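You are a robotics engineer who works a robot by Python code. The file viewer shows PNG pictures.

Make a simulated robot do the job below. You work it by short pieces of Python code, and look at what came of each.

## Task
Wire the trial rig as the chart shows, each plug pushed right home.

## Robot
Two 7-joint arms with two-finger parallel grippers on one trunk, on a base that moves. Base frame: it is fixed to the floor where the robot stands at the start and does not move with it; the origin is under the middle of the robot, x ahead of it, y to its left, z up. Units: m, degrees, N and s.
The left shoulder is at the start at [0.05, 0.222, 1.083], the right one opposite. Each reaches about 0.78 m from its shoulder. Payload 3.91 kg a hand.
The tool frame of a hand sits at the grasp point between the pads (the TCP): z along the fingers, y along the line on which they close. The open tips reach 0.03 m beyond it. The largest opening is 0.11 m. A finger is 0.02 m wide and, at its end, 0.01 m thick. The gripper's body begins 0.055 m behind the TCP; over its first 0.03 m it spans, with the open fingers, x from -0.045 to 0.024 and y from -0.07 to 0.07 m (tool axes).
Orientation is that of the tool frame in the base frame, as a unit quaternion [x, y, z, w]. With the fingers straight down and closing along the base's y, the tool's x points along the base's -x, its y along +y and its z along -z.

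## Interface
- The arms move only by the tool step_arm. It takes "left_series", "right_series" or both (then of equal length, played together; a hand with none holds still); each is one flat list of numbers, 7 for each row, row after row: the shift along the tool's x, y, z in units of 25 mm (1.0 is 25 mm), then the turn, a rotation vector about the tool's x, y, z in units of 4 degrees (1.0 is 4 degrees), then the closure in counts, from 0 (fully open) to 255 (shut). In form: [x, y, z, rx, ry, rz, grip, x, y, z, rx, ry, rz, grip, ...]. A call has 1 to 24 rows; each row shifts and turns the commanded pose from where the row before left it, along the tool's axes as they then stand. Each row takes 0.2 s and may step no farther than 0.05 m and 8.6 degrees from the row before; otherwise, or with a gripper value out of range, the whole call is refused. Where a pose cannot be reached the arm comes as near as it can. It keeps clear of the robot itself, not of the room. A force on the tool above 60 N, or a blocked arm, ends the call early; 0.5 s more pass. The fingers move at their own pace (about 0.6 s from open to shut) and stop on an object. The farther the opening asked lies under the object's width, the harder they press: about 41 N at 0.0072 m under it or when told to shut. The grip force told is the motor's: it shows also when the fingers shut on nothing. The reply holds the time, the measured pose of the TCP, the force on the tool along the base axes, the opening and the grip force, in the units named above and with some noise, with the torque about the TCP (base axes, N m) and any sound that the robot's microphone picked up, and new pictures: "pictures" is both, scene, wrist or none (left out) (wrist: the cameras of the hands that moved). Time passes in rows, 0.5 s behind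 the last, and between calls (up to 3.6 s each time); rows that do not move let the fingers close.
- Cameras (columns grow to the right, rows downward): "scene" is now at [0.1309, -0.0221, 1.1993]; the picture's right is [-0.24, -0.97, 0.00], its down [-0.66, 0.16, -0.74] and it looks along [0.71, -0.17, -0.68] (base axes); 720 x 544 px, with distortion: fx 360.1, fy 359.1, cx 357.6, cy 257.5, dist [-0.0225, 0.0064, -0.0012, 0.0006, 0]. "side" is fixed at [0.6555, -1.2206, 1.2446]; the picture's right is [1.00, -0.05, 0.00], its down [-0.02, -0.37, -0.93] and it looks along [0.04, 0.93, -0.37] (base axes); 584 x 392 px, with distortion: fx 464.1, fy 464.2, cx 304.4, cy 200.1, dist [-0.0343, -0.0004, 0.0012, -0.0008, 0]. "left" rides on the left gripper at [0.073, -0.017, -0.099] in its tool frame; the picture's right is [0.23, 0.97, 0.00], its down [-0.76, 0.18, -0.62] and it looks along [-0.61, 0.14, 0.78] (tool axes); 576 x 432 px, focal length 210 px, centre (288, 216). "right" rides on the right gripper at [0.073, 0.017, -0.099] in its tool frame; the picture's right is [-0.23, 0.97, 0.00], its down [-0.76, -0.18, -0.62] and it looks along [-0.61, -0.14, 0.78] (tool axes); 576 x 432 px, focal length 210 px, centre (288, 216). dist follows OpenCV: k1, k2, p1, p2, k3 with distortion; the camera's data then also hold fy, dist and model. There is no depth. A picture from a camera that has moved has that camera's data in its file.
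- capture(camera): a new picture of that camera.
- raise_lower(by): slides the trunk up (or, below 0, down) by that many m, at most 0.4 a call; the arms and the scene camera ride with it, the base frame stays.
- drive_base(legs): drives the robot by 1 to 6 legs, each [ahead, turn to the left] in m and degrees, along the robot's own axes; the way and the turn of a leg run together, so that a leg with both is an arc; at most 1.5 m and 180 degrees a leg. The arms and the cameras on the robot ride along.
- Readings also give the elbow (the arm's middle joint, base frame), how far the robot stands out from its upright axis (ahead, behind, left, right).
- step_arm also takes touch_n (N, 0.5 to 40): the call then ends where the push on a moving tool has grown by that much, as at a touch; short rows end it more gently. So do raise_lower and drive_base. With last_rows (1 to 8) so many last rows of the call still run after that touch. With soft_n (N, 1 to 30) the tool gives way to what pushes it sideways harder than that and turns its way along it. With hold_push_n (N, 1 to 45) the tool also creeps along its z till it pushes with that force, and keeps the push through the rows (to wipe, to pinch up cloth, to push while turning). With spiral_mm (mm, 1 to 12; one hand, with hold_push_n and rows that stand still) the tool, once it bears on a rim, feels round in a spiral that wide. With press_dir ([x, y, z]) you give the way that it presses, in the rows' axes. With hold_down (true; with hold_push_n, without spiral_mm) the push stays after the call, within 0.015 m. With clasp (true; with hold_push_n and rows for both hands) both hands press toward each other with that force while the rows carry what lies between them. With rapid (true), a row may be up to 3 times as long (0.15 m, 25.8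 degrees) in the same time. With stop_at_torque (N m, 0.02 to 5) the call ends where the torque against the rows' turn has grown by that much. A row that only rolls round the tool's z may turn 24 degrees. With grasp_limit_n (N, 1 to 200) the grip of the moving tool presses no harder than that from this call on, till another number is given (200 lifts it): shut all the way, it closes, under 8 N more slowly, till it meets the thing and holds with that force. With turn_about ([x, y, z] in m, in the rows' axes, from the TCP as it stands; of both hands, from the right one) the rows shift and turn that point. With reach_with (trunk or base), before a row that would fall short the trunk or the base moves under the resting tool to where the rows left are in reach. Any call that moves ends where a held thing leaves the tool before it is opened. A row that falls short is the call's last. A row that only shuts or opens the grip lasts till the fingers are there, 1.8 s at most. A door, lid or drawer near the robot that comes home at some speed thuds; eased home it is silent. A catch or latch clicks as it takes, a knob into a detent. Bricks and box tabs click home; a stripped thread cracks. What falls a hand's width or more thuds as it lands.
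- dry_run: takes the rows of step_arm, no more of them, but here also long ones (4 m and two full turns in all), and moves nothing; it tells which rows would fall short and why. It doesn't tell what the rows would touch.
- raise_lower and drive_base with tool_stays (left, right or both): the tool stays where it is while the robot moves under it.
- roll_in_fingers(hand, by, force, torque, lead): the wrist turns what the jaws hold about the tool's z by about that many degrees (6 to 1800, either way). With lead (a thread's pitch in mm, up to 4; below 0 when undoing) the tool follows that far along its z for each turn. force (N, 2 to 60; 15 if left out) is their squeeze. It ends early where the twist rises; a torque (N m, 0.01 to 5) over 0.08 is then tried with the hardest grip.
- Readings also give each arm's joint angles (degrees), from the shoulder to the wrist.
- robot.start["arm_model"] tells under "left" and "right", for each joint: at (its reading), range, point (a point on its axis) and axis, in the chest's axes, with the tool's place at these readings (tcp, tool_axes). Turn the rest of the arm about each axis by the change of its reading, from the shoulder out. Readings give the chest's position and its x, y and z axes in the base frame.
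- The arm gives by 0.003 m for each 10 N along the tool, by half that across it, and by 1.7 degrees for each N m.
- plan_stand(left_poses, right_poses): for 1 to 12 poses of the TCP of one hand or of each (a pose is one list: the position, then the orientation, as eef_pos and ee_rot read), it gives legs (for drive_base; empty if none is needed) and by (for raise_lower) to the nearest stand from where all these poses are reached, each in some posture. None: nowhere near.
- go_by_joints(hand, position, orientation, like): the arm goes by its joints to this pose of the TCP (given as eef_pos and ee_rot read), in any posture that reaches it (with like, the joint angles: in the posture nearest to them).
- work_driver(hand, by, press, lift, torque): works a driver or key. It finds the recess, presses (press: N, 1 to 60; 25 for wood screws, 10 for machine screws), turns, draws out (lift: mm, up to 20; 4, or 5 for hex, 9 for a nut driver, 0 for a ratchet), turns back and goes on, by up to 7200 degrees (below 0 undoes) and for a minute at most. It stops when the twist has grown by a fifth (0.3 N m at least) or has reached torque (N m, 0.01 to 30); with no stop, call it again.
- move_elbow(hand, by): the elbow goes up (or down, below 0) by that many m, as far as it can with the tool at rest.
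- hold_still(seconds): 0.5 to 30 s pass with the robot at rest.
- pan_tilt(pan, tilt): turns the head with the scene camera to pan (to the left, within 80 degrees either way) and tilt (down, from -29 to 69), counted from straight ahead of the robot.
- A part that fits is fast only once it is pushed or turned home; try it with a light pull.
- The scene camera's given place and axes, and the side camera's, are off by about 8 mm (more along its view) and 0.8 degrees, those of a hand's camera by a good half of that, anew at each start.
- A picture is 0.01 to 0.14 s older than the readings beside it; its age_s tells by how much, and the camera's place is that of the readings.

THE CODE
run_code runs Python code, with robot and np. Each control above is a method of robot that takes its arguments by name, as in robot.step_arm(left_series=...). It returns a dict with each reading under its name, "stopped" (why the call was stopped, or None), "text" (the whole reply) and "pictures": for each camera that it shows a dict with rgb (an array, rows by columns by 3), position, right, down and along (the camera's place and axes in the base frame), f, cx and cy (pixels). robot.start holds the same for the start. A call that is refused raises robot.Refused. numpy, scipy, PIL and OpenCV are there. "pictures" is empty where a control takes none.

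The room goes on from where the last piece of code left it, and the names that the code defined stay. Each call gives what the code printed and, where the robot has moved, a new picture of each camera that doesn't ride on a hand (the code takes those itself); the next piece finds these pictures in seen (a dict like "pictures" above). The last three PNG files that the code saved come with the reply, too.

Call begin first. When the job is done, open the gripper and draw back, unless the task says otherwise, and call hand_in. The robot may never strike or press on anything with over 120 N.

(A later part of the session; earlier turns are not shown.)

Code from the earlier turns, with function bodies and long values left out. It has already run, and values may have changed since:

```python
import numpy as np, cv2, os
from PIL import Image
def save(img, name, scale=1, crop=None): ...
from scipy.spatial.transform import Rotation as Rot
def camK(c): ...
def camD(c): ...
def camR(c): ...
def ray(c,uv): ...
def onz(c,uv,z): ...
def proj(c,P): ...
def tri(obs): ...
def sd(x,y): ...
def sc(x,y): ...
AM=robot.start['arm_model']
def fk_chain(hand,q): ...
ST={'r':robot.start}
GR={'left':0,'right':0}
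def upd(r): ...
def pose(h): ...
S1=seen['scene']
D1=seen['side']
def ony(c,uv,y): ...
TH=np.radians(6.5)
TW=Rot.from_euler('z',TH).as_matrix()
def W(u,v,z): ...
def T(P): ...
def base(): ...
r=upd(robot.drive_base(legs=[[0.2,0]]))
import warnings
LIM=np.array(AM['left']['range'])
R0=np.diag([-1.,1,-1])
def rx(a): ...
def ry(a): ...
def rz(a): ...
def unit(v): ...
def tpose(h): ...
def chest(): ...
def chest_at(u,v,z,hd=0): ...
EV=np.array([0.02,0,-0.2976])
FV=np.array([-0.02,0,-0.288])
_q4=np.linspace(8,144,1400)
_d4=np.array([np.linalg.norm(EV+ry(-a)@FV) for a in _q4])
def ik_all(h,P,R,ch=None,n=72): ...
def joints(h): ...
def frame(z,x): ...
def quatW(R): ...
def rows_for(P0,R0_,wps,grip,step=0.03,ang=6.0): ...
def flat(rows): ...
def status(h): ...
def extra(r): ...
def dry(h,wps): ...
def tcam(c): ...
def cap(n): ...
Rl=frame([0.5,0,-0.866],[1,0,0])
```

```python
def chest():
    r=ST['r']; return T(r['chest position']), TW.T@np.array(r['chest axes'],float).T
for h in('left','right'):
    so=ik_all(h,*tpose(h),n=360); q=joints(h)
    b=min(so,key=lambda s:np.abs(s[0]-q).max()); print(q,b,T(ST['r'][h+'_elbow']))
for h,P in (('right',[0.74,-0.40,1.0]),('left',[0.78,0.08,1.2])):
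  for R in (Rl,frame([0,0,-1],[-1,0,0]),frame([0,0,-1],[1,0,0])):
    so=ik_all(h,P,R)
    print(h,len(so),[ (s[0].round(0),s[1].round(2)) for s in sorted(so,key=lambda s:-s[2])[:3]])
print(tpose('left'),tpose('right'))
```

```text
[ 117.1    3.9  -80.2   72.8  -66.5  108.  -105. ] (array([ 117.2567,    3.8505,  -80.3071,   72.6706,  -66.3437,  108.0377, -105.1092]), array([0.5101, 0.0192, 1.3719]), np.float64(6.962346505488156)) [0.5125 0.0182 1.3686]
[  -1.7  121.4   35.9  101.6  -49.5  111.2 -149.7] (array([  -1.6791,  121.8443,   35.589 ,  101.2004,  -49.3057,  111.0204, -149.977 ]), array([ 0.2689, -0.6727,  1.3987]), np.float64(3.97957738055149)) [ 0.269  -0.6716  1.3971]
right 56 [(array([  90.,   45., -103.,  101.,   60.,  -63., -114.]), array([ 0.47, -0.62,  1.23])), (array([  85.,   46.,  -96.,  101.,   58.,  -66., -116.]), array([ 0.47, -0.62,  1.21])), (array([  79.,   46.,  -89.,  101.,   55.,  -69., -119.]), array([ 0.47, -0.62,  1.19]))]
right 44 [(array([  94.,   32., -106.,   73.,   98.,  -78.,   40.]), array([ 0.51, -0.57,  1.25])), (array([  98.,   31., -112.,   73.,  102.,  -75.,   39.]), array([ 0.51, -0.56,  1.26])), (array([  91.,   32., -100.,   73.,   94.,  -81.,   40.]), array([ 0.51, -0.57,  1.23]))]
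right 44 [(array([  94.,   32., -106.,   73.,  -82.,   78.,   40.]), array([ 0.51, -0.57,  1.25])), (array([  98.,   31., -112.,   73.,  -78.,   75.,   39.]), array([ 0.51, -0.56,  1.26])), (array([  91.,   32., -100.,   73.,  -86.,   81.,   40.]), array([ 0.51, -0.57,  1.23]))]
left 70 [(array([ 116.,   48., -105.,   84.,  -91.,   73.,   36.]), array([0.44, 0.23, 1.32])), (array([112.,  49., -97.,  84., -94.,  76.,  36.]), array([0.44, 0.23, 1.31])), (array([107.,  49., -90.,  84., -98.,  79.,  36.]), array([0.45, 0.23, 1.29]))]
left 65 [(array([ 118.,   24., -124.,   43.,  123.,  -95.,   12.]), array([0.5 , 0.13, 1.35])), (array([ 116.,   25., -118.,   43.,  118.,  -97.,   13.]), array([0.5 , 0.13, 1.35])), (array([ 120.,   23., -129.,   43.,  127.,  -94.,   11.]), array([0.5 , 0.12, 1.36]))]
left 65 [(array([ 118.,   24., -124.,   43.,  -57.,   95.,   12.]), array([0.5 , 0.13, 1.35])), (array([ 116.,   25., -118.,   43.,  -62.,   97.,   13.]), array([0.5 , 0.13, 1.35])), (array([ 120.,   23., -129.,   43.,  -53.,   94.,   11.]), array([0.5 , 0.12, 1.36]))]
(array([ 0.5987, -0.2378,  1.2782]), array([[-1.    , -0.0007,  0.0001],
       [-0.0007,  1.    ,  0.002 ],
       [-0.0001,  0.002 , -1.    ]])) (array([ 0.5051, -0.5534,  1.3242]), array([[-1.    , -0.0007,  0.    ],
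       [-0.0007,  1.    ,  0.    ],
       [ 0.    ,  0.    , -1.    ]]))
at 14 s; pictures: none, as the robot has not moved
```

```python
def goj(h,P,R,like=None):
    kw={} if like is None else {'like':[float(x) for x in like]}
    r=upd(robot.go_by_joints(hand=h,position=(TW@np.array(P,float)).tolist(),orientation=quatW(R),**kw))
    print('goj',r['stopped'],extra(r),status(h)); return r
def move(h,wps,grip=None,step=0.03,ang=6.0,quiet=False,hold=0,**kw):
    if grip is not None: GR[h]=grip
    rows=rows_for(*tpose(h),wps,GR[h],step,ang)+[[0]*6+[GR[h]]]*hold
    for i in range(0,len(rows),24):
        r=upd(robot.step_arm(**{h+'_series':flat(rows[i:i+24])},**kw))
        if r['stopped'] or extra(r): print('  !',r['stopped'],extra(r))
        if r['stopped']: break
    if not quiet: print(status(h))
    return r
def best(h,P,R,ref,ch=None,w=np.array([1,1,1,1,.7,.7,.5]),mm=8):
    so=[s for s in ik_all(h,P,R,ch,n=120) if s[2]>mm]
    if not so: return None
    return min(so,key=lambda s:np.sum((w*(s[0]-ref))**2))
b=best('left',[0.72,0.08,1.26],Rl,[116,48,-105,84,-91,73,36]);print(b)
goj('left',[0.72,0.08,1.26],Rl,b[0])
b=best('right',[0.70,-0.45,1.15],Rl,[90,45,-103,101,-100,63,50]);print(b)
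goj('right',[0.70,-0.45,1.15],Rl,b[0])
cl=cap('left');cr=cap('right')
save(cl,'a.png',2.5,(0,0,576,300));save(cr,'b.png',2.5,(0,0,576,300))
```

```text
(array([124.0346,  53.8421, -99.8004,  93.9308, -88.0336,  83.2705,  39.6846]), array([0.4068, 0.2473, 1.3367]), np.float64(31.729549000782484))
goj None [] left P=[0.7211 0.0801 1.2579] z=[ 0.494   0.0016 -0.8694] x=[0.8694 0.0021 0.494 ] F=[ 0.3 -0.2  0.3] open=0.1102 gf=0.1 q=[124.  54. -99.  94. -88.  84.  40.] el=[0.409 0.248 1.338]
(array([ 105.5751,   57.9808,  -93.4251,  110.4907, -102.8858,   78.1803,   54.1667]), array([ 0.4172, -0.6664,  1.2793]), np.float64(33.509292025201844))
goj None [] right P=[ 0.7002 -0.4509  1.1504] z=[ 0.5029  0.0001 -0.8644] x=[ 0.8644 -0.0015  0.5029] F=[0.9 0.1 0. ] open=0.1098 gf=0.1 q=[ 104.   58.  -91.  111. -104.   79.   54.] el=[ 0.416 -0.667  1.275]
at 21 s; pictures: scene, side, a.png, b.png
```

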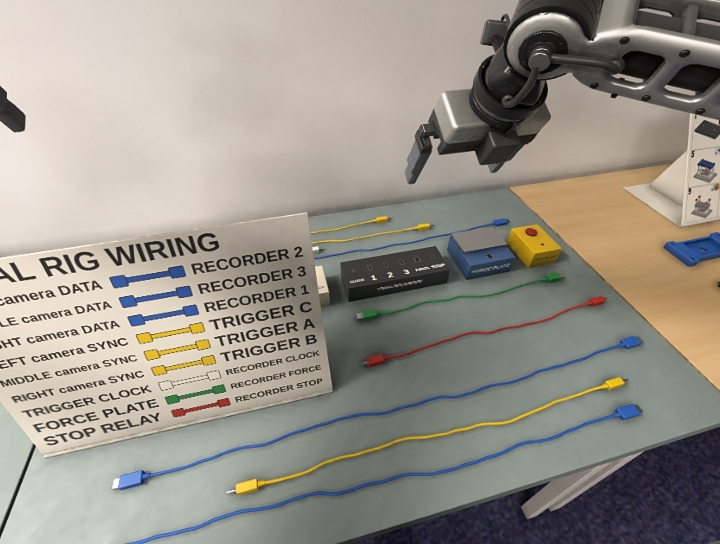

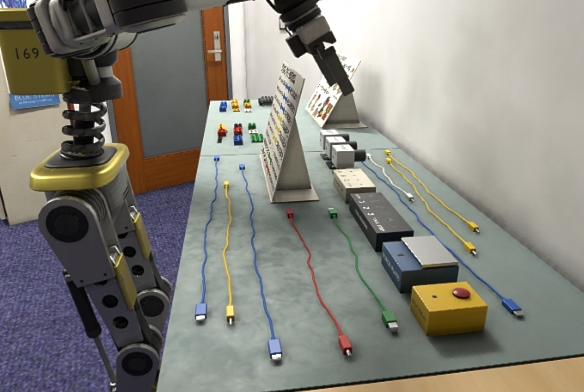

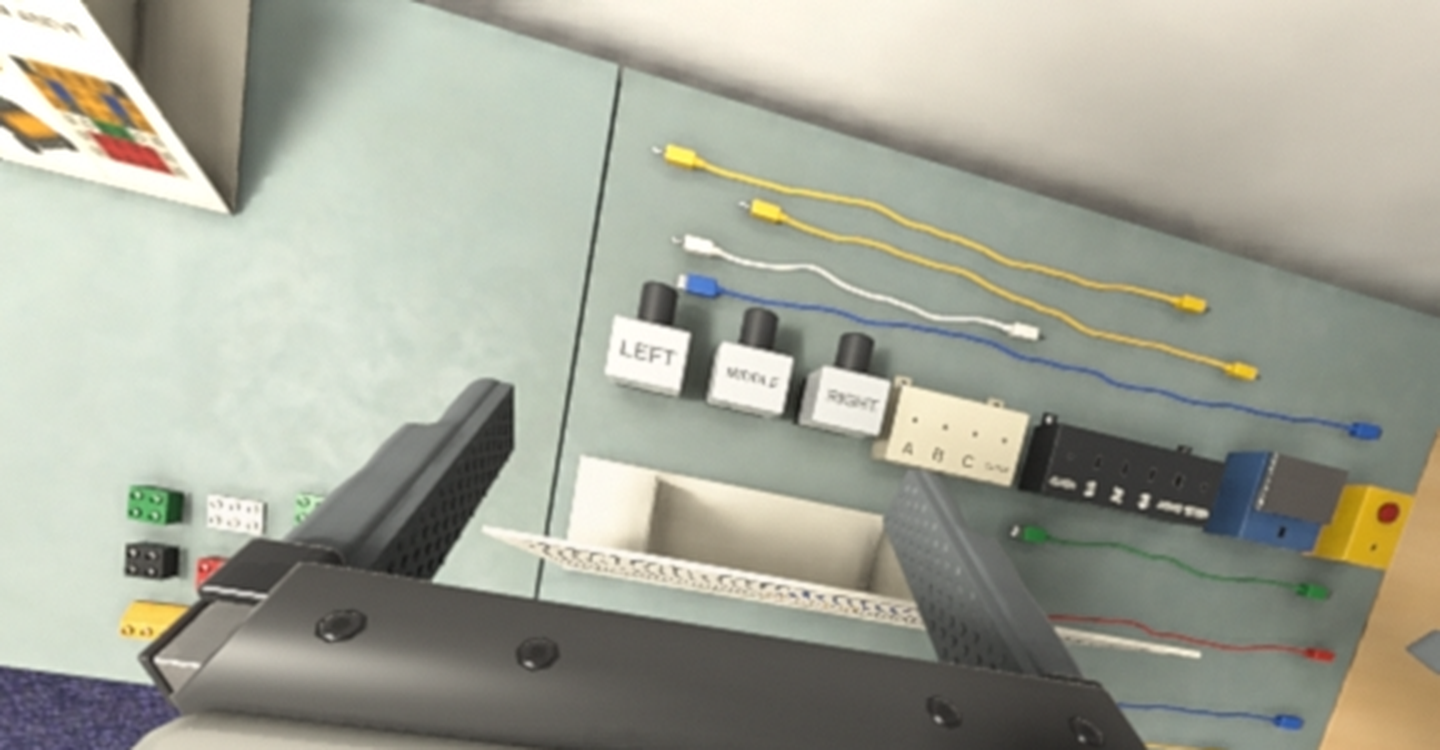

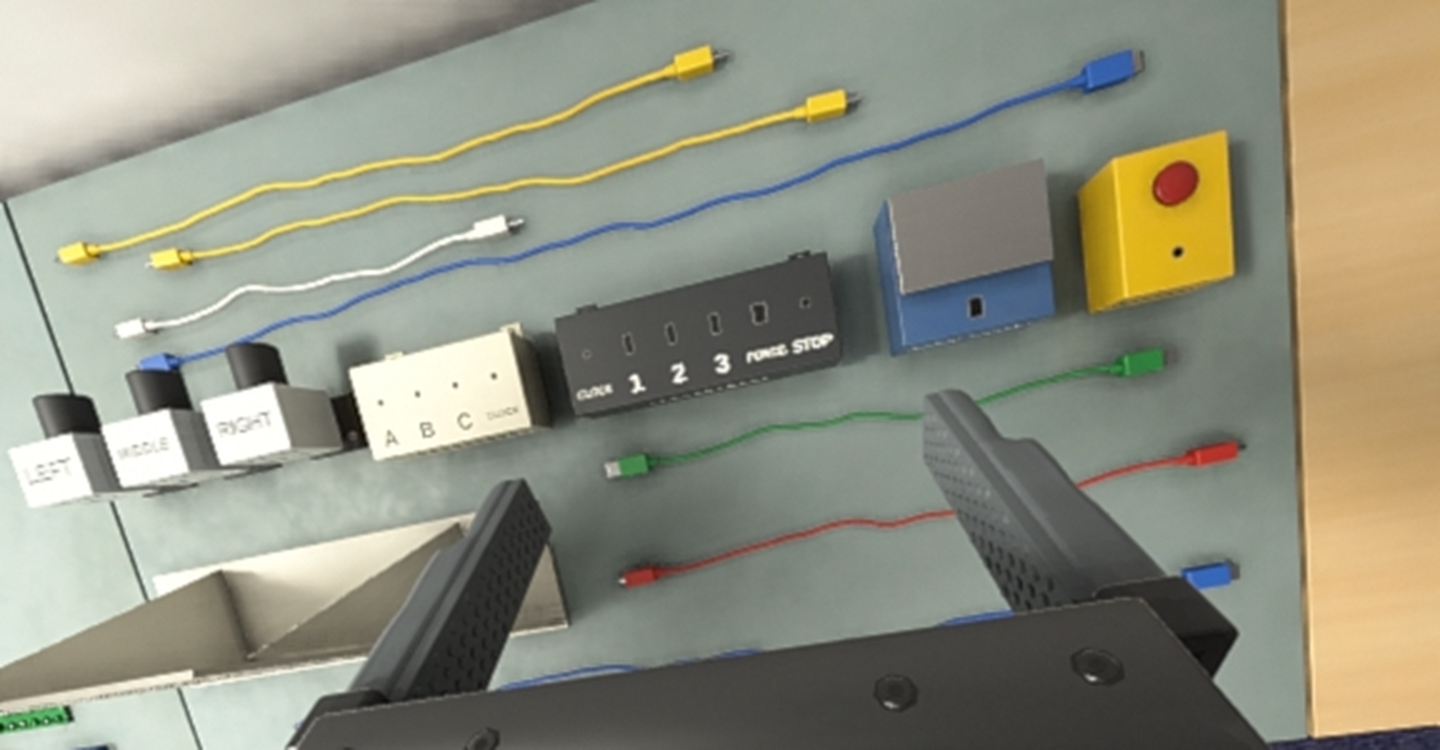

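```python
VR=[cr];VL=[cl]
def Rt(tilt,yaw=0,flip=False):
    # tool tilted from straight down toward heading yaw; x on top
    R=rz(yaw)@frame([np.sin(np.radians(tilt)),0,-np.cos(np.radians(tilt))],[np.cos(np.radians(tilt)),0,np.sin(np.radians(tilt))])
    return R@rz(180) if flip else R
move('right',[([0.79,-0.43,0.93],Rt(35))])
c=cap('right');VR.append(c)
save(c,'a.png',4,(110,40,470,280))
print(c['position'])
```

```text
! None ["right joints allow a turn about the tool's z of: [150.0, -260.0]"]
right P=[ 0.7871 -0.4287  0.9276] z=[ 0.5698  0.0026 -0.8218] x=[0.8218 0.001  0.5698] F=[0.3 0.5 0.3] open=0.1098 gf=0.0 q=[  79.   42. -102.   86. -130.   49.   63.] el=[ 0.476 -0.61   1.18 ]
[ 0.7912 -0.4442  1.0507]
at 24 s; pictures: scene, side, a.png
```

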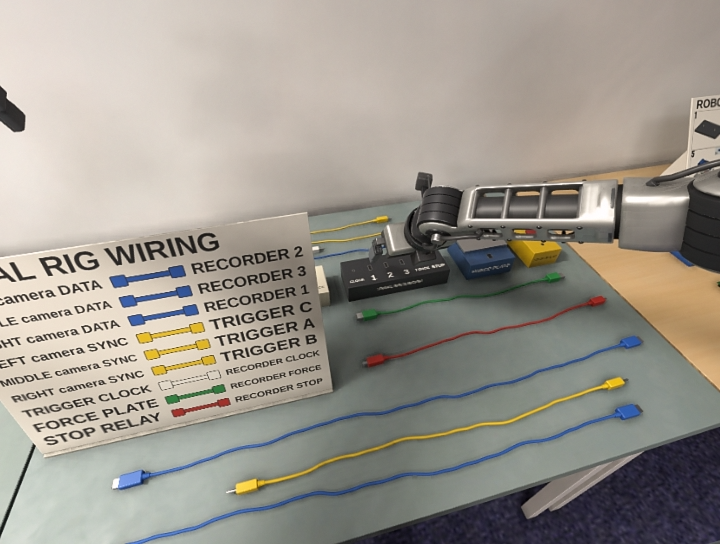

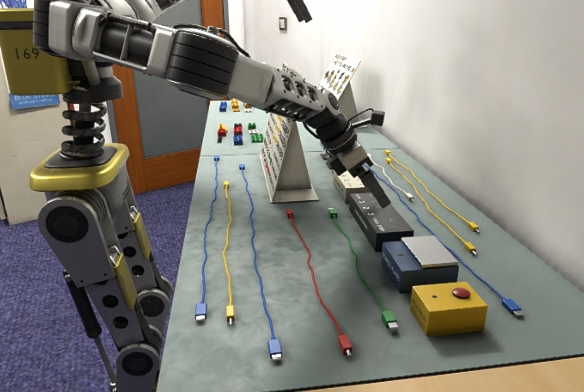

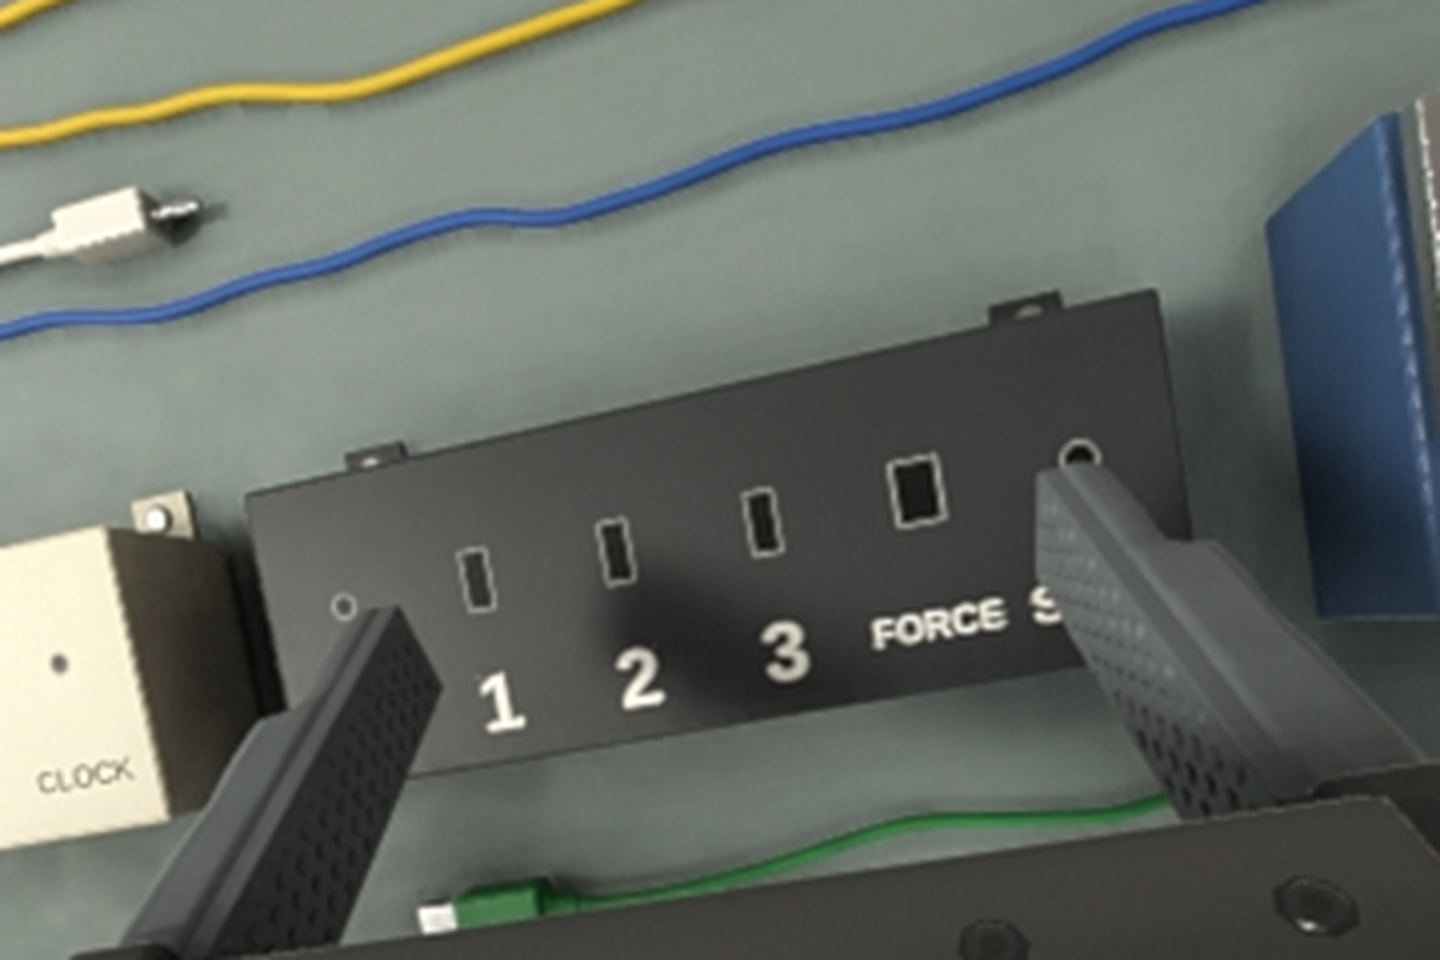

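```python
def extra(r):
    keys=('t:','left_','right_','trunk travel','robot x','stands out','chest ','head pan','right joints allow','left joints allow')
    return [l for l in r['text'].split('\n') if l and not l.startswith(keys)]
for i in range(4):
    r=upd(robot.hold_still(seconds=0.5)); print(tpose('right')[0], Rot.from_matrix(Rt(35).T@tpose('right')[1]).as_rotvec(degrees=True), T(r['right_wrist_force']), r['chest position'])
views=[([0.77,-0.40,0.95],Rt(40,25)),([0.76,-0.47,0.95],Rt(45,-25)),([0.75,-0.56,0.95],Rt(35,-10)),([0.75,-0.52,0.97],Rt(30,50)),([0.72,-0.44,0.97],Rt(15,0)),([0.74,-0.40,0.93],Rt(60,10))]
for P,R in views:
    move('right',[(P,R)],hold=2)
    VR.append(cap('right'))
def sheet(cs,name,crop=(0,0,576,300),cols=2,scale=1.3):
    ims=[c['rgb'][crop[1]:crop[3],crop[0]:crop[2]] if isinstance(c,dict) else c for c in cs]
    while len(ims)%cols: ims.append(np.zeros_like(ims[0]))
    save(np.vstack([np.hstack(ims[i:i+cols]) for i in range(0,len(ims),cols)]),name,scale)
sheet(VR[2:],'a.png')
```

```text
[ 0.7873 -0.4287  0.9281] [ 0.1418 -0.1573 -0.0614] [ 0.7609 -0.3886 -0.7   ] [0.2191, -0.1801, 1.2334]
[ 0.7878 -0.4277  0.9275] [ 0.1418 -0.1573 -0.0614] [0.5081 0.0428 0.2   ] [0.2191, -0.1801, 1.2334]
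[ 0.7878 -0.4277  0.9274] [ 0.1418 -0.1573 -0.0614] [ 0.6502 -0.4767  0.5   ] [0.2191, -0.1801, 1.2334]
[ 0.7877 -0.4277  0.9274] [ 0.1418 -0.1573 -0.0614] [-0.2012 -0.8829 -0.2   ] [0.2191, -0.1801, 1.2334]
right P=[ 0.7699 -0.3999  0.9516] z=[ 0.587   0.2663 -0.7645] x=[0.6927 0.3236 0.6446] F=[ 0.7  0.2 -0.3] open=0.1098 gf=0.1 q=[  84.   48. -106.   93. -121.   34.   38.] el=[ 0.462 -0.63   1.2  ]
right P=[ 0.761  -0.47    0.9511] z=[ 0.636  -0.2962 -0.7125] x=[ 0.6463 -0.2999  0.7016] F=[ 0.6 -0.2  0.8] open=0.1098 gf=0.1 q=[  76.   46.  -98.   97. -149.   71.   94.] el=[ 0.46  -0.627  1.17 ]
right P=[ 0.7513 -0.5608  0.9497] z=[ 0.568  -0.0952 -0.8175] x=[ 0.8053 -0.1412  0.5759] F=[ 0.4  0.5 -0.6] open=0.1098 gf=0.0 q=[  79.   61.  -99.   93. -128.   49.   60.] el=[ 0.406 -0.68   1.199]
right P=[ 0.7507 -0.519   0.9715] z=[ 0.319   0.3804 -0.8681] x=[0.5605 0.6628 0.4965] F=[-0.  -1.1  0.4] open=0.1098 gf=0.0 q=[ 80.  58. -94.  77. -74.  52. -38.] el=[ 0.42  -0.667  1.199]
right P=[ 0.7206 -0.4423  0.967 ] z=[ 0.2598 -0.0049 -0.9656] x=[0.9657 0.0002 0.2598] F=[ 0.7 -0.3 -0.1] open=0.1098 gf=0.1 q=[  89.   47. -104.   93. -104.   65.   51.] el=[ 0.466 -0.632  1.226]
  ! None ['right hand out of reach, approached as far as the arm can: row 7 (row 7: joint 5 at its end (1 is at the shoulder); short by 0.005 m and 4.0 degrees)']
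right P=[ 0.7347 -0.4072  0.9379] z=[ 0.767   0.1179 -0.6308] x=[0.6269 0.0722 0.7758] F=[ 0.2 -0.1  0.3] open=0.1098 gf=0.0 q=[  65.   53.  -92.  106. -164.   48.   78.] el=[ 0.423 -0.649  1.15 ]
at 38 s; pictures: scene, side, a.png
```

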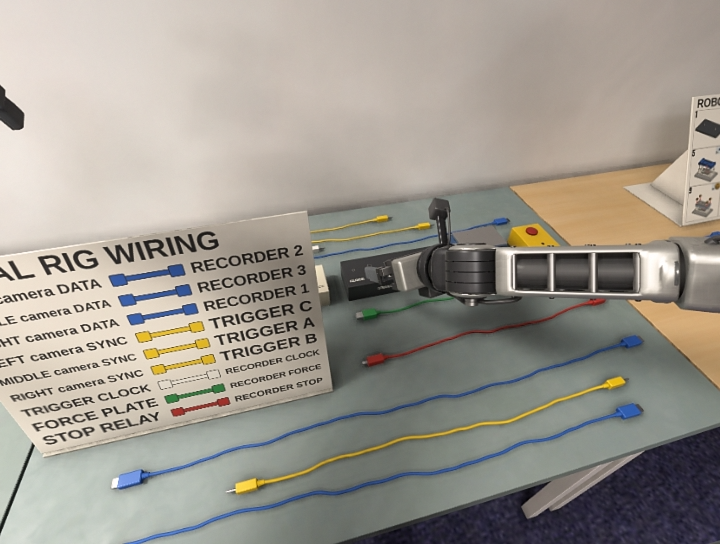

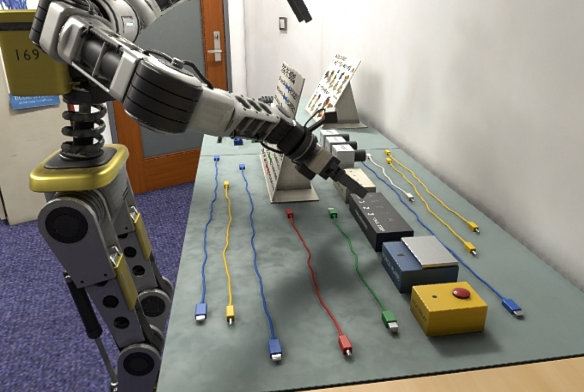

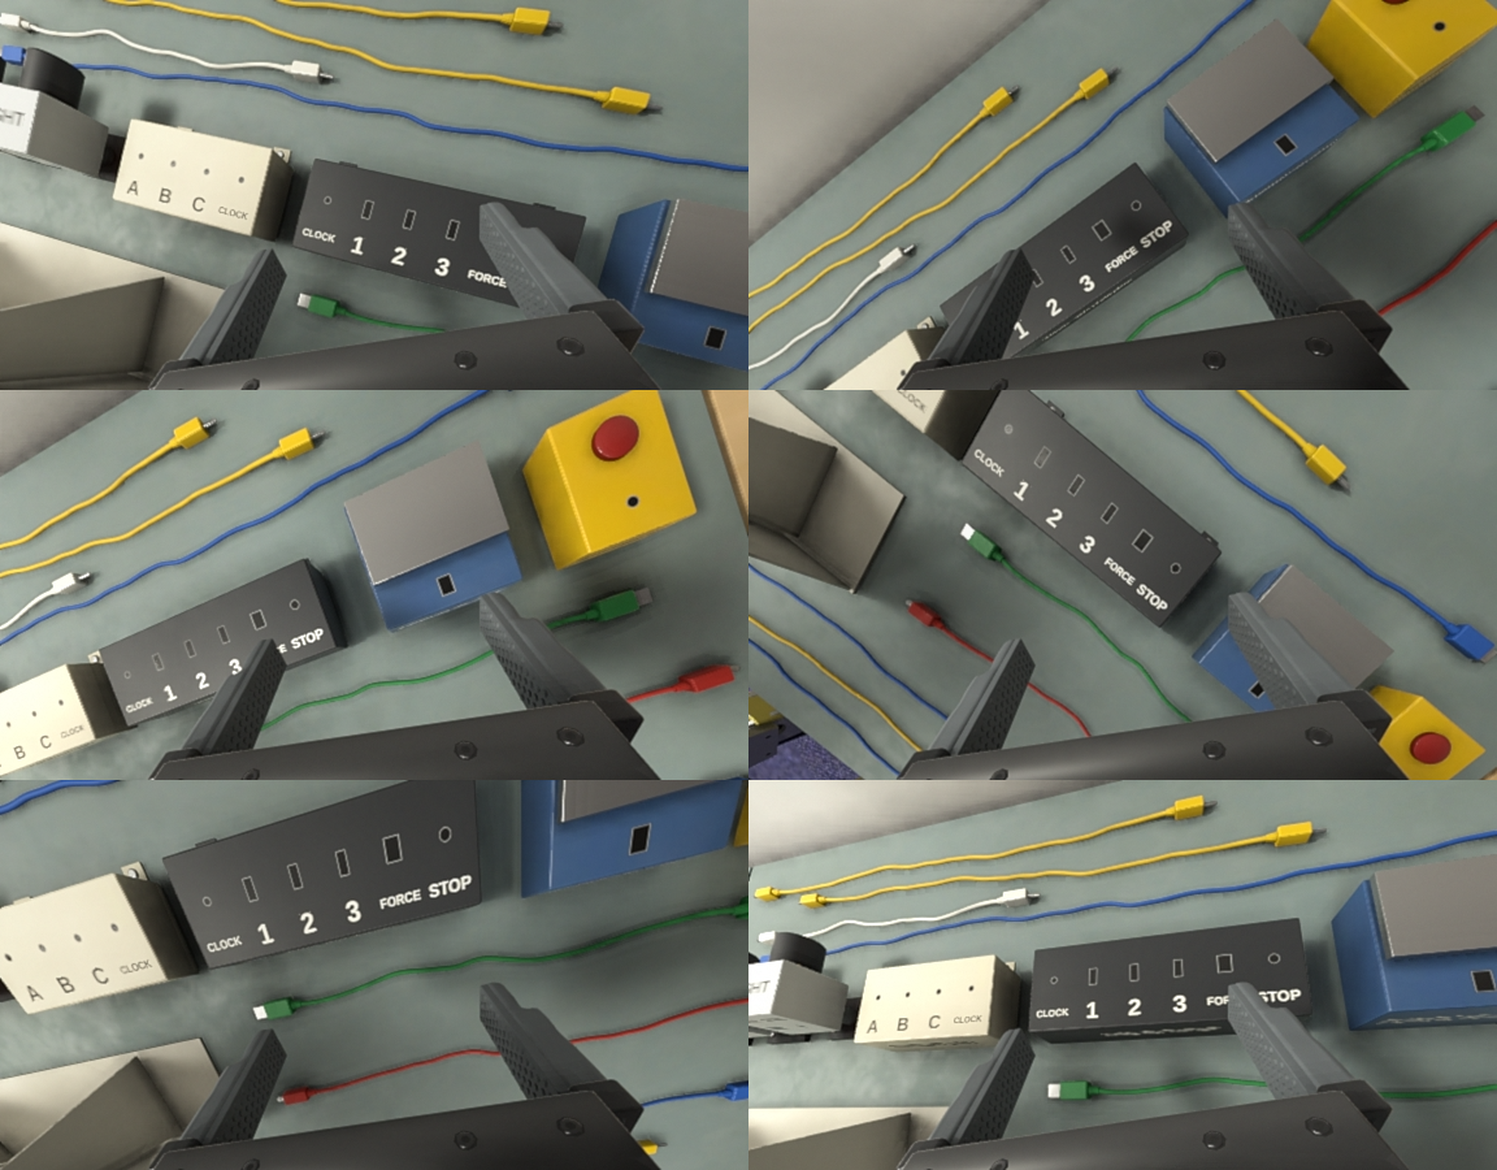

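```python
from scipy.optimize import least_squares
raw={2:dict(A=(141,156),B=(173,164),C=(206,171.5),TCLK=(241,180),RCLK=(327.5,200),R1=(367,210),R2=(409,219),R3=(453,230),FP=(715,338)),
3:dict(R3=(1068,254),RF=(1102,230),RS=(1136,205),FP=(1285.5,145),SR=(1439.5,26.5),TCLK=(903,373)),
4:dict(B=(8,724),C=(34,713),TCLK=(61,702),RCLK=(127,674.5),R1=(158,662),R2=(190,649),R3=(223,634),RF=(258,620),RS=(294,604.5),FP=(446,585),SR=(632.5,501.5)),
5:dict(RCLK=(1008.5,429),R1=(1042.5,457),R2=(1076,485),R3=(1109.5,513),RF=(1143,540.5),RS=(1175.5,568),FP=(1257,690)),
6:dict(A=(9,957),B=(42,947),C=(78,937.5),TCLK=(115,927),RCLK=(207,901.5),R1=(250,889),R2=(295,876),R3=(342,863),RF=(392.5,849),RS=(445,834),FP=(640,839)),
7:dict(A=(878,997),B=(907.5,994.5),C=(938.5,991.5),TCLK=(971,988),RCLK=(1054,980),R1=(1093,976),R2=(1134,972),R3=(1178,968),RF=(1225,963),RS=(1274,958),FP=(1483,981))}
OBS=[]
for i,d in raw.items():
    k=i-2
    for n,(x,y) in d.items(): OBS.append((VR[i],n,np.array([x/1.3-576*(k%2),y/1.3-300*(k//2)])))
for n,(x,y) in dict(TCLK=(60,663),RCLK=(344,606),R1=(477,579),R2=(616,552),R3=(762,522),RF=(916,490),RS=(1079,459)).items(): OBS.append((VR[1],n,np.array([110+x/4,40+y/4])))
for n,(x,y) in dict(A=(381,402),B=(417,394),C=(455,385),TCLK=(494,376),RCLK=(587,354),R1=(629,343),R2=(671,333),R3=(714,323),RF=(759,312),RS=(805,302),FP=(976,307),SR=(1178,252)).items(): OBS.append((VR[0],n,np.array([x/2.5,y/2.5])))
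CAL={'left':np.zeros(7),'right':np.zeros(7),'scene':np.zeros(7),'side':np.zeros(7)}
def corr(c,d=None):
    if c.get('corrected'): return c
    d=CAL[c['name']] if d is None else d
    R=camR(c); o=dict(c)
    o['position']=c['position']+R.T@d[:3]
    Rn=Rot.from_rotvec(d[3:6]).as_matrix().T@R
    o['right'],o['down'],o['along']=Rn; o['f']=c['f']*(1+d[6]); o['corrected']=True
    if 'fy' in c: o['fy']=c['fy']*(1+d[6])
    return o
def bundle(OBS,cams,fixf=True):
    names=sorted({o[1] for o in OBS})
    X0=np.array([tri([(corr(c),uv) for c,n,uv in OBS if n==m])[0] for m in names])
    def res(x):
        ds={k:x[7*i:7*i+7] for i,k in enumerate(cams)}; X=x[7*len(cams):].reshape(-1,3); cache={}; out=[]
        for c,n,uv in OBS:
            if id(c) not in cache: cache[id(c)]=corr(c,ds.get(c['name']))
            out.append(proj(cache[id(c)],X[names.index(n)])[0]-uv)
        pri=[np.r_[ds[k][:3]/0.005,ds[k][3:6]/0.01,ds[k][6]/(1e-5 if fixf else 0.02)]*0.4 for k in cams]
        return np.concatenate(out+pri)
    s=least_squares(res,np.r_[np.concatenate([CAL[k] for k in cams]),X0.ravel()],loss='soft_l1',f_scale=0.7,x_scale=0.001)
    e=s.fun[:2*len(OBS)].reshape(-1,2)
    print('rms',np.sqrt((e**2).mean()),'max',np.abs(e).max())
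    return {k:s.x[7*i:7*i+7] for i,k in enumerate(cams)},dict(zip(names,s.x[7*len(cams):].reshape(-1,3))),e
for ff in (False,True):
    cal,SK,e=bundle(OBS,['right'],ff);print(cal)
for k,v in SK.items(): print(k,v)
CAL.update(cal)
```

```text
rms 0.4075225996972066 max 1.970712878042491
{'right': array([-0.001 , -0.0013, -0.0019, -0.0086,  0.0043, -0.0064, -0.0007])}
rms 0.4080553436981424 max 1.9806076151311345
{'right': array([-0.0009, -0.0013, -0.002 , -0.0085,  0.0042, -0.0064, -0.    ])}
A [ 0.8179 -0.1565  0.8643]
B [ 0.8182 -0.1896  0.8644]
C [ 0.8181 -0.2227  0.8639]
FP [ 0.7882 -0.6195  0.8639]
R1 [ 0.8187 -0.3674  0.8622]
R2 [ 0.8188 -0.4013  0.8619]
R3 [ 0.8188 -0.4355  0.8618]
RCLK [ 0.8186 -0.3337  0.8627]
RF [ 0.8188 -0.4697  0.8618]
RS [ 0.8186 -0.5036  0.8623]
SR [ 0.7938 -0.7505  0.8636]
TCLK [ 0.8185 -0.2557  0.863 ]
at 38 s; pictures: none, as the robot has not moved
```

```python
L0=corr(VL[0]);R0c=corr(VR[0])
f=lambda x,y:(x/2.5,y/2.5)
for k,(a,b) in {'LEFT BL':((614,316),(9,447)),'LEFT BR':((691,331),(72,433)),'LEFT FR':((684,394),(91,494)),'LEFT FL':((606,378),(30,506)),
 'MID BL':((716,340),(104,424)),'MID BR':((795,356),(171,409)),'MID FR':((783,417),(189,473)),'MID FL':((707,401),(122,486)),
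 'RIGHT BL':((815,364),(201,402)),'RIGHT BR':((892,381),(276,384)),'RIGHT FR':((879,438),(293,450)),'RIGHT FL':((803,423),(219,465)),
 'base BL':((583,456),(154,577)),'gusL':((657,473),(222,571)),'gusR':((884,514),(460,523)),'A':((915,420),(381,402))}.items():
    print(k,*tri([(L0,f(*a)),(R0c,f(*b))]))
print(onz(L0,f(485,528),1.105),onz(L0,f(1200,655),1.105), onz(R0c,f(568,627),0.815))
c=corr(VR[5]); print(onz(c,(905/1.3-576,495/1.3-300),0.817),onz(c,(855/1.3-576,592/1.3-300),0.817))
print(T([0.7015,-0.1643,1.1048]),T([0.6585,0.2461,1.1021]),T([0.6206,-0.1742,0.8153]))
for k,P in {'blue1 R':[ 0.5244,-0.6081,0.818 ],'blue1 L':[0.4406,0.1886,0.8205],'yel1 R':[0.5696,-0.6171,0.8181],'yel1 L':[0.4986,-0.0544,0.8204],'blue2 R':[0.6399,-0.6982,0.816],'blue2 L':[0.527,0.1011,0.8178],'red R':[0.7372,-0.6952,0.8162],'red L':[0.6639,-0.2491,0.8186],'green R':[0.8095,-0.6447,0.8165],'green L':[0.7618,-0.2553,0.8189]}.items(): print(k,T(P))
for k,(a,b) in {'yel3 L':((681,157),(75,253)),'yel3 R':((1191,304),(694,63)),'yel2 L':((767,211),(167,259)),'yel2 R':((1241,371),(826,105)),'white L':((698,245),(130,328)),'white R':((1024,332),(491,227)),'blue3 L':((701,286),(160,362)),'blue3 R':((1365,430),(1108,71))}.items(): print(k,*tri([(L0,f(*a)),(R0c,f(*b))]))
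```

```text
LEFT BL [0.8435 0.1558 0.8986] [0.0007897534155862618, 0.0007897534155862205]
LEFT BR [0.8437 0.089  0.9006] [0.002814689853317531, 0.0028146898533176145]
LEFT FR [0.7912 0.085  0.9049] [0.0009614625838011962, 0.000961462583801194]
LEFT FL [0.7922 0.1536 0.9007] [0.00043885925133480745, 0.0004388592513347418]
MID BL [0.8446 0.0655 0.894 ] [0.0008972582785767236, 0.0008972582785762976]
MID BR [ 0.8435 -0.0065  0.8999] [0.0029288041899453395, 0.0029288041899449674]
MID FR [ 0.7906 -0.007   0.9023] [0.0008511992182524716, 0.0008511992182525034]
MID FL [0.7919 0.0633 0.898 ] [0.00048472425240492705, 0.0004847242524044988]
RIGHT BL [ 0.8436 -0.0278  0.8939] [0.0014607562003705616, 0.001460756200370295]
RIGHT BR [ 0.8424 -0.1015  0.899 ] [0.0024809525001067765, 0.0024809525001070268]
RIGHT FR [ 0.7906 -0.1013  0.9011] [0.001100742602809946, 0.0011007426028099981]
RIGHT FL [ 0.7913 -0.0282  0.8959] [0.0005380047812584218, 0.0005380047812582065]
base BL [0.7172 0.1732 0.8205] [0.002429631537472274, 0.0024296315374724782]
gusL [0.7123 0.0956 0.8193] [0.004780248036146189, 0.004780248036145766]
gusR [ 0.715  -0.1636  0.8147] [0.006071834756515206, 0.006071834756515282]
A [ 0.8208 -0.1519  0.8587] [0.0011931920642096728, 0.0011931920642094507]
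[0.6813 0.1769 1.105 ] [ 0.6795 -0.2562  1.105 ] [ 0.5936 -0.2432  0.815 ]
[ 0.716  -0.2402  0.817 ] [ 0.5956 -0.2406  0.817 ]
[ 0.6784 -0.2427  1.1048] [0.6821 0.17   1.1021] [ 0.5969 -0.2433  0.8153]
blue1 R [ 0.4522 -0.6636  0.818 ]
blue1 L [0.4591 0.1375 0.8205]
yel1 R [ 0.4961 -0.6776  0.8181]
yel1 L [ 0.4892 -0.1105  0.8204]
blue2 R [ 0.5567 -0.7662  0.816 ]
blue2 L [0.5351 0.0408 0.8178]
red R [ 0.6538 -0.7742  0.8162]
red L [ 0.6314 -0.3227  0.8186]
green R [ 0.7313 -0.7322  0.8165]
green L [ 0.728  -0.3399  0.8189]
yel3 L [1.0162 0.127  0.8273] [0.0012777347201667554, 0.0012777347201669992]
yel3 R [ 1.0171 -0.4546  0.8235] [0.0006021258676525103, 0.0006021258676527499]
yel2 L [0.9894 0.0358 0.8282] [0.0015436295001586752, 0.0015436295001584935]
yel2 R [ 0.964  -0.5465  0.8211] [3.7290869748339687e-06, 3.729086974831054e-06]
white L [0.9429 0.0961 0.8278] [0.0013161871755156705, 0.0013161871755159238]
white R [ 0.9433 -0.266   0.825 ] [0.0003434776264860154, 0.0003434776264862461]
blue3 L [0.9099 0.0857 0.8204] [9.672154470094804e-05, 9.672154470124114e-05]
blue3 R [ 0.9359 -0.7435  0.8186] [0.0001578249164943959, 0.00015782491649423073]
at 38 s; pictures: none, as the robot has not moved
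```

```python
move('right',[([0.70,-0.42,1.0],Rt(30)),([0.60,-0.36,1.05],Rt(0,0))],hold=2)
r=upd(robot.pan_tilt(pan=-30,tilt=25))
def overlay(c,P,R,name,scale=4,half=110,h='right'):
    uv=proj(c,P-0.09*R[:,2])[0]; x0=int(max(0,uv[0]-half));y0=int(max(0,uv[1]-half))
    im=cv2.resize(c['rgb'][y0:y0+2*half,x0:x0+2*half],None,fx=scale,fy=scale,interpolation=cv2.INTER_CUBIC)
    def ln(a,b,col):
        q=(proj(c,np.array([P+R@a,P+R@b]))-[x0,y0])*scale
        cv2.line(im,tuple(q[0].astype(int).tolist()),tuple(q[1].astype(int).tolist()),col,1)
    for z in np.arange(-0.25,0.051,0.025): ln(np.array([-0.1,0,z]),np.array([0.1,0,z]),(255,0,0))
    for x in np.arange(-0.1,0.101,0.025): ln(np.array([x,0,-0.25]),np.array([x,0,0.05]),(0,255,0) if abs(x)>1e-6 else (0,0,255))
    Image.fromarray(im).save(name)
cs=cap('side');cn=cap('scene')
overlay(cs,*tpose('right'),'a.png',5,100)
```

```text
right P=[ 0.5989 -0.3588  1.0474] z=[ 0.0076 -0.0084 -0.9999] x=[1.     0.0047 0.0075] F=[ 0.7  1.  -0.1] open=0.1098 gf=0.0 q=[ 87.  44. -85. 113. -92.  94.  68.] el=[ 0.474 -0.619  1.218]
at 42 s; pictures: scene, side, a.png
```

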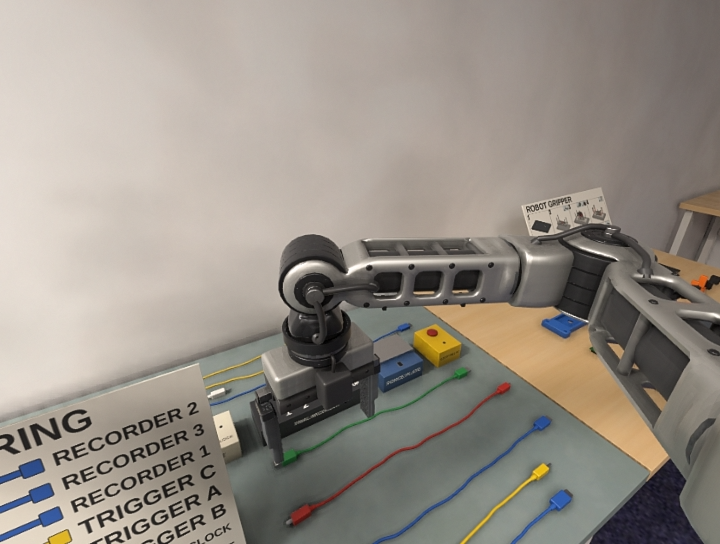

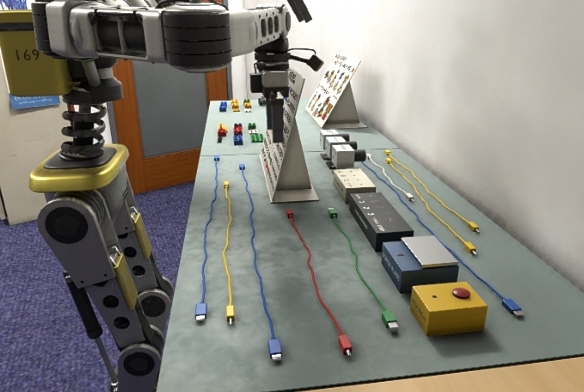

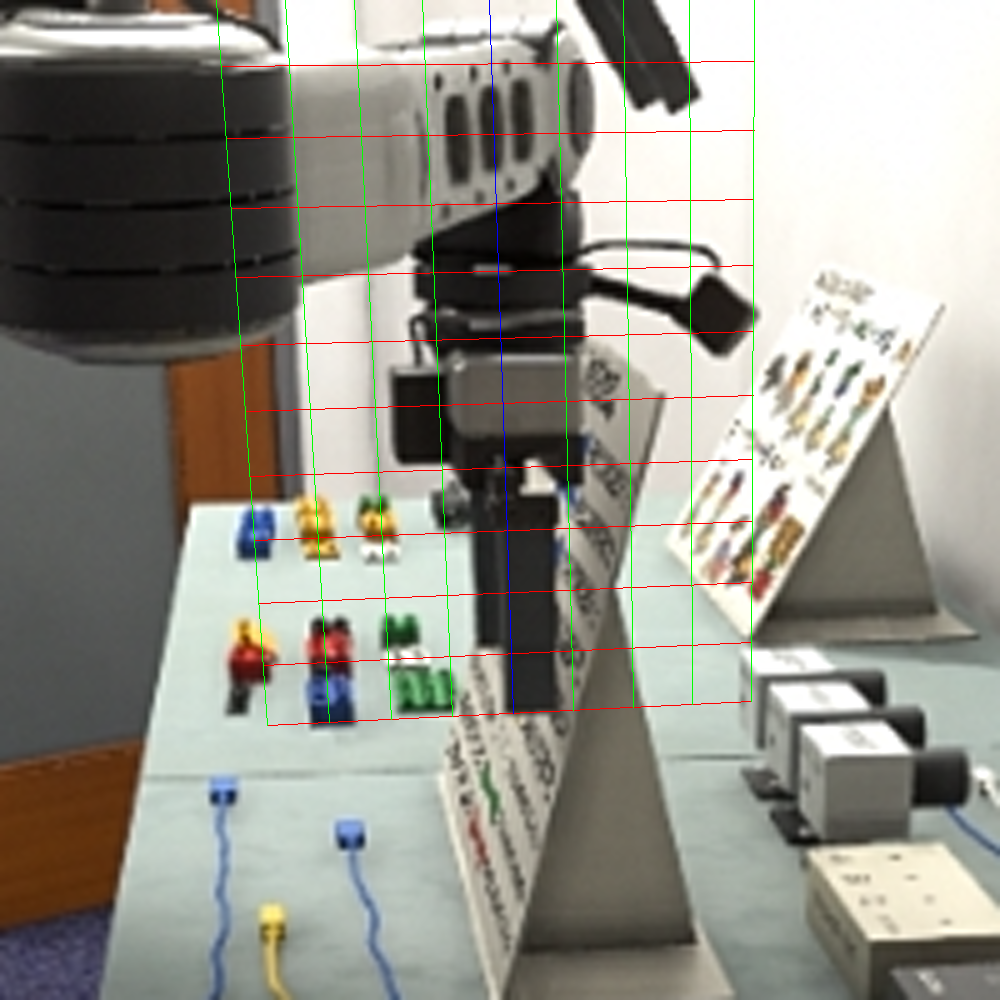

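```python
from scipy.spatial import cKDTree
ZT=0.813
def boxpts(lo,hi,s=0.005):
    g=[np.linspace(a,b,max(2,int(np.ceil((b-a)/s))+1)) for a,b in zip(lo,hi)]
    X=np.stack(np.meshgrid(*g,indexing='ij'),-1)
    m=np.zeros(X.shape[:3],bool);m[[0,-1]]=True;m[:,[0,-1]]=True;m[:,:,[0,-1]]=True
    return X[m]
def chartpts(du=0,dv=0):
    pts=[[0.597+0.083*t+e,v,0.815+0.29*t] for t in np.linspace(0,1,62) for v in np.linspace(-0.245,0.177,86) for e in(-0.002,0.003)]
    for v in(-0.163,0.096):
        for t in np.linspace(0,1,45):
            a=0.597+0.061*t;b=0.715-0.057*t
            pts+=[[u,v,0.815+0.215*t] for u in np.arange(a,b+0.001,0.004)]
    return np.vstack([np.array(pts),boxpts([0.596,-0.242,ZT],[0.717,0.175,0.818])])+[du,dv,0]
OBST={'chart':chartpts(),
 'camL':boxpts([0.791,0.085,ZT],[0.845,0.156,0.9]),'camM':boxpts([0.791,-0.007,ZT],[0.845,0.065,0.9]),'camR':boxpts([0.791,-0.101,ZT],[0.845,-0.028,0.9]),
 'lens':np.vstack([boxpts([0.845,v-0.016,0.85],[0.885,v+0.016,0.89]) for v in(0.12,0.029,-0.065)]),
 'trig':boxpts([0.775,-0.278,ZT],[0.85,-0.134,0.863]),'rec':boxpts([0.775,-0.527,ZT],[0.85,-0.31,0.863]),
 'fp':boxpts([0.77,-0.672,ZT],[0.875,-0.568,0.872]),'sr':boxpts([0.77,-0.792,ZT],[0.865,-0.71,0.87])}
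TREES={}
def rebuild():
    TREES.clear()
    for k,v in OBST.items(): TREES[k]=cKDTree(v)
rebuild()
_body=np.vstack([boxpts([-0.024,-0.07,-0.112],[0.024,0.07,-0.055],0.008),boxpts([-0.046,-0.035,-0.105],[-0.024,0.035,-0.06],0.008)])
def hand_pts(h,w):
    s=-1 if h=='left' else 1
    f=np.vstack([boxpts([-0.01,w/2,-0.055],[0.01,w/2+0.016,0.003],0.005),boxpts([-0.01,w/2,0.003],[0.01,w/2+0.01,0.03],0.004)])
    pts=np.vstack([f,f*[1,-1,1],_body]); rad=np.zeros(len(pts))
    sp=np.array([[0,0,-0.12,0.036],[0,0,-0.14,0.037],[0,0,-0.16,0.037],[0,0,-0.19,0.042],[0.083,s*0.019,-0.106,0.021],[0.06,s*0.014,-0.12,0.016],[0.042,s*0.01,-0.124,0.014]])
    return np.vstack([pts,sp[:,:3]]),np.r_[rad,sp[:,3]]
_HP={}
def clear_pts(X,rad,skip=()):
    out={}
    for k,t in TREES.items():
        if k in skip: continue
        d,_=t.query(X,distance_upper_bound=0.16); out[k]=float((d-rad).min())
    ont=X[:,0]>0.38
    if 'table' not in skip and ont.any(): out['table']=float((X[ont,2]-rad[ont]-ZT).min())
    out['wall']=float((1.075-X[:,0]-rad).min())
    k=min(out,key=out.get); return out[k],k
def hand_clear(h,P,R,w=0.11,skip=()):
    key=(h,round(w,3))
    if key not in _HP: _HP[key]=hand_pts(h,w)
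    X,rad=_HP[key]; return clear_pts(X@R.T+P,rad,skip)
def arm_pts(h,P,R,el,ch=None):
    cp,cR=ch if ch is not None else chest()
    S=cp+cR@np.array([0.05,0.2222 if h=='left' else -0.2222,0]); Wr=np.array(P)-0.19*R[:,2]
    t=np.linspace(0,1,12)[:,None]
    return np.vstack([Wr+(el-Wr)*t,S+(el-S)*t,el[None]]),np.r_[np.linspace(0.038,0.048,12),np.full(12,0.052),0.062]
def arm_clear(h,P,R,el,ch=None):
    return clear_pts(*arm_pts(h,P,R,el,ch))
def options(h,P,R,ch=None,n=48,top=3,mm=3):
    so=[(s[0],s[1],s[2],*arm_clear(h,P,R,s[1],ch)) for s in ik_all(h,P,R,ch,n) if s[2]>mm]
    so.sort(key=lambda s:-min(s[2]/25,s[3]/0.04,1.5)-s[2]/500)
    return so[:top]
def show(h,P,R,ch=None,w=0.11,top=3):
    print(h,np.round(P,3),'hand',hand_clear(h,np.array(P),R,w))
    for s in options(h,P,R,ch,top=top): print('   ',s[0].round(0),s[1].round(3),'m',round(s[2]),'clr',round(s[3],3),s[4])
def track(h,wps,w=0.11,q0=None,start=None,ch=None,skip=(),verbose=True):
    # predicted least-motion joint path and clearances
    P,R=start if start is not None else tpose(h); q=joints(h) if q0 is None else np.array(q0,float)
    worst=[9,'',9,'',999,0]
    for P1,R1 in wps:
        P1=np.array(P1,float);R1=R if R1 is None else R1; rv=Rot.from_matrix(R.T@R1).as_rotvec()
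        n=max(1,int(np.ceil(np.linalg.norm(P1-P)/0.02)),int(np.ceil(np.degrees(np.linalg.norm(rv))/6)))
        for i in range(1,n+1):
            Pi=P+(P1-P)*i/n;Ri=R@Rot.from_rotvec(rv*i/n).as_matrix()
            so=ik_all(h,Pi,Ri,ch,n=120)
            if not so:
                if verbose: print('  unreachable at',Pi)
                return None
            b=min(so,key=lambda s:np.sum((s[0]-q)**2)); worst[5]=max(worst[5],np.abs(b[0]-q).max()); q=b[0]
            hc=hand_clear(h,Pi,Ri,w,skip);ac=arm_clear(h,Pi,Ri,b[1],ch)
            if hc[0]<worst[0]: worst[0:2]=hc
            if ac[0]<worst[2]: worst[2:4]=ac
            worst[4]=min(worst[4],b[2])
        P,R=P1,R1
    if verbose: print(f'  track hand {worst[0]:.3f} {worst[1]} arm {worst[2]:.3f} {worst[3]} margin {worst[4]:.0f} jump {worst[5]:.0f} q',q.round(0))
    return worst,q
for P,R in [([0.765,0.20,0.93],Rt(50,-45)),([0.75,0.23,0.93],Rt(60,-40)),([0.76,0.25,0.9],Rt(70,-40)),([0.76,0.22,0.92],Rt(40,-60))]:
    show('left',P,R,w=0.0)
```

```text
left [0.765 0.2   0.93 ] hand (0.022643006938478174, 'chart')
    [ 41.  53. -39.  57. -71.  57. -70.] [0.382 0.25  1.099] m 55 clr 0.085 chart
    [ 45.  56. -49.  57. -63.  53. -71.] [0.384 0.257 1.114] m 55 clr 0.086 chart
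    [ 51.  58. -60.  57. -55.  50. -74.] [0.387 0.262 1.128] m 55 clr 0.086 chart
left [0.75 0.23 0.93] hand (0.035550095211413786, 'chart')
    [ 28.  51. -17.  57. -69.  57. -77.] [0.353 0.245 1.068] m 55 clr 0.174 table
    [ 30.  54. -26.  57. -62.  54. -79.] [0.353 0.255 1.081] m 55 clr 0.174 table
    [ 33.  57. -35.  57. -54.  51. -81.] [0.354 0.262 1.095] m 55 clr 0.174 table
left [0.76 0.25 0.9 ] hand (0.06422486500058038, 'chart')
    [ 36.  39.  -2.  30. 107. -69.  81.] [0.4   0.206 1.055] m 28 clr 0.114 table
    [ 36.  41. -10.  30. 115. -68.  80.] [0.398 0.211 1.06 ] m 28 clr 0.114 table
    [ 37.  43. -17.  30. 122. -66.  79.] [0.396 0.217 1.064] m 28 clr 0.114 table
left [0.76 0.22 0.92] hand (0.04414234039724368, 'camL')
    [ 52.  42. -28.  35.  87. -80.  94.] [0.437 0.212 1.104] m 33 clr 0.084 chart
    [ 54.  44. -36.  35.  95. -78.  94.] [0.435 0.217 1.111] m 33 clr 0.085 chart
    [ 56.  46. -45.  35. 102. -76.  94.] [0.435 0.222 1.119] m 33 clr 0.087 chart
at 42 s; pictures: none, as the robot has not moved
```

```python
wps=[([0.72,0.30,1.22],Rt(40,-10)),([0.71,0.32,1.02],Rt(55,-30)),([0.745,0.255,0.93],Rt(60,-40))]
track('left',wps,w=0.0)
move('left',wps[:2],grip=255); VL.append(cap('left'))
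track('left',wps[2:],w=0.0)
move('left',wps[2:],hold=2); VL.append(cap('left'))
r=upd(robot.pan_tilt(pan=10,tilt=40))
save(VL[-1],'a.png',4,(150,20,510,260))
```

```text
track hand 0.053 chart arm 0.174 table margin 34 jump 10 q [ 48.  63. -66.  51. -27.  49. -94.]
left P=[0.7088 0.3179 1.0211] z=[ 0.7083 -0.4095 -0.575 ] x=[ 0.5    -0.2839  0.8182] F=[ 0.3 -0.   0.2] open=0.0 gf=32.2 q=[  83.   80. -103.   67.  -25.   43.  -79.] el=[0.314 0.309 1.218]
  track hand 0.053 chart arm 0.174 table margin 39 jump 7 q [  64.   63.  -97.   50.   -4.   47. -105.]
left P=[0.7439 0.2595 0.929 ] z=[ 0.6635 -0.557  -0.4996] x=[ 0.3821 -0.3219  0.8663] F=[ 0.9 -0.2  0. ] open=0.0 gf=31.8 q=[  63.   63.  -95.   49.   -4.   48. -105.] el=[0.382 0.275 1.163]
at 48 s; pictures: scene, side, a.png
```

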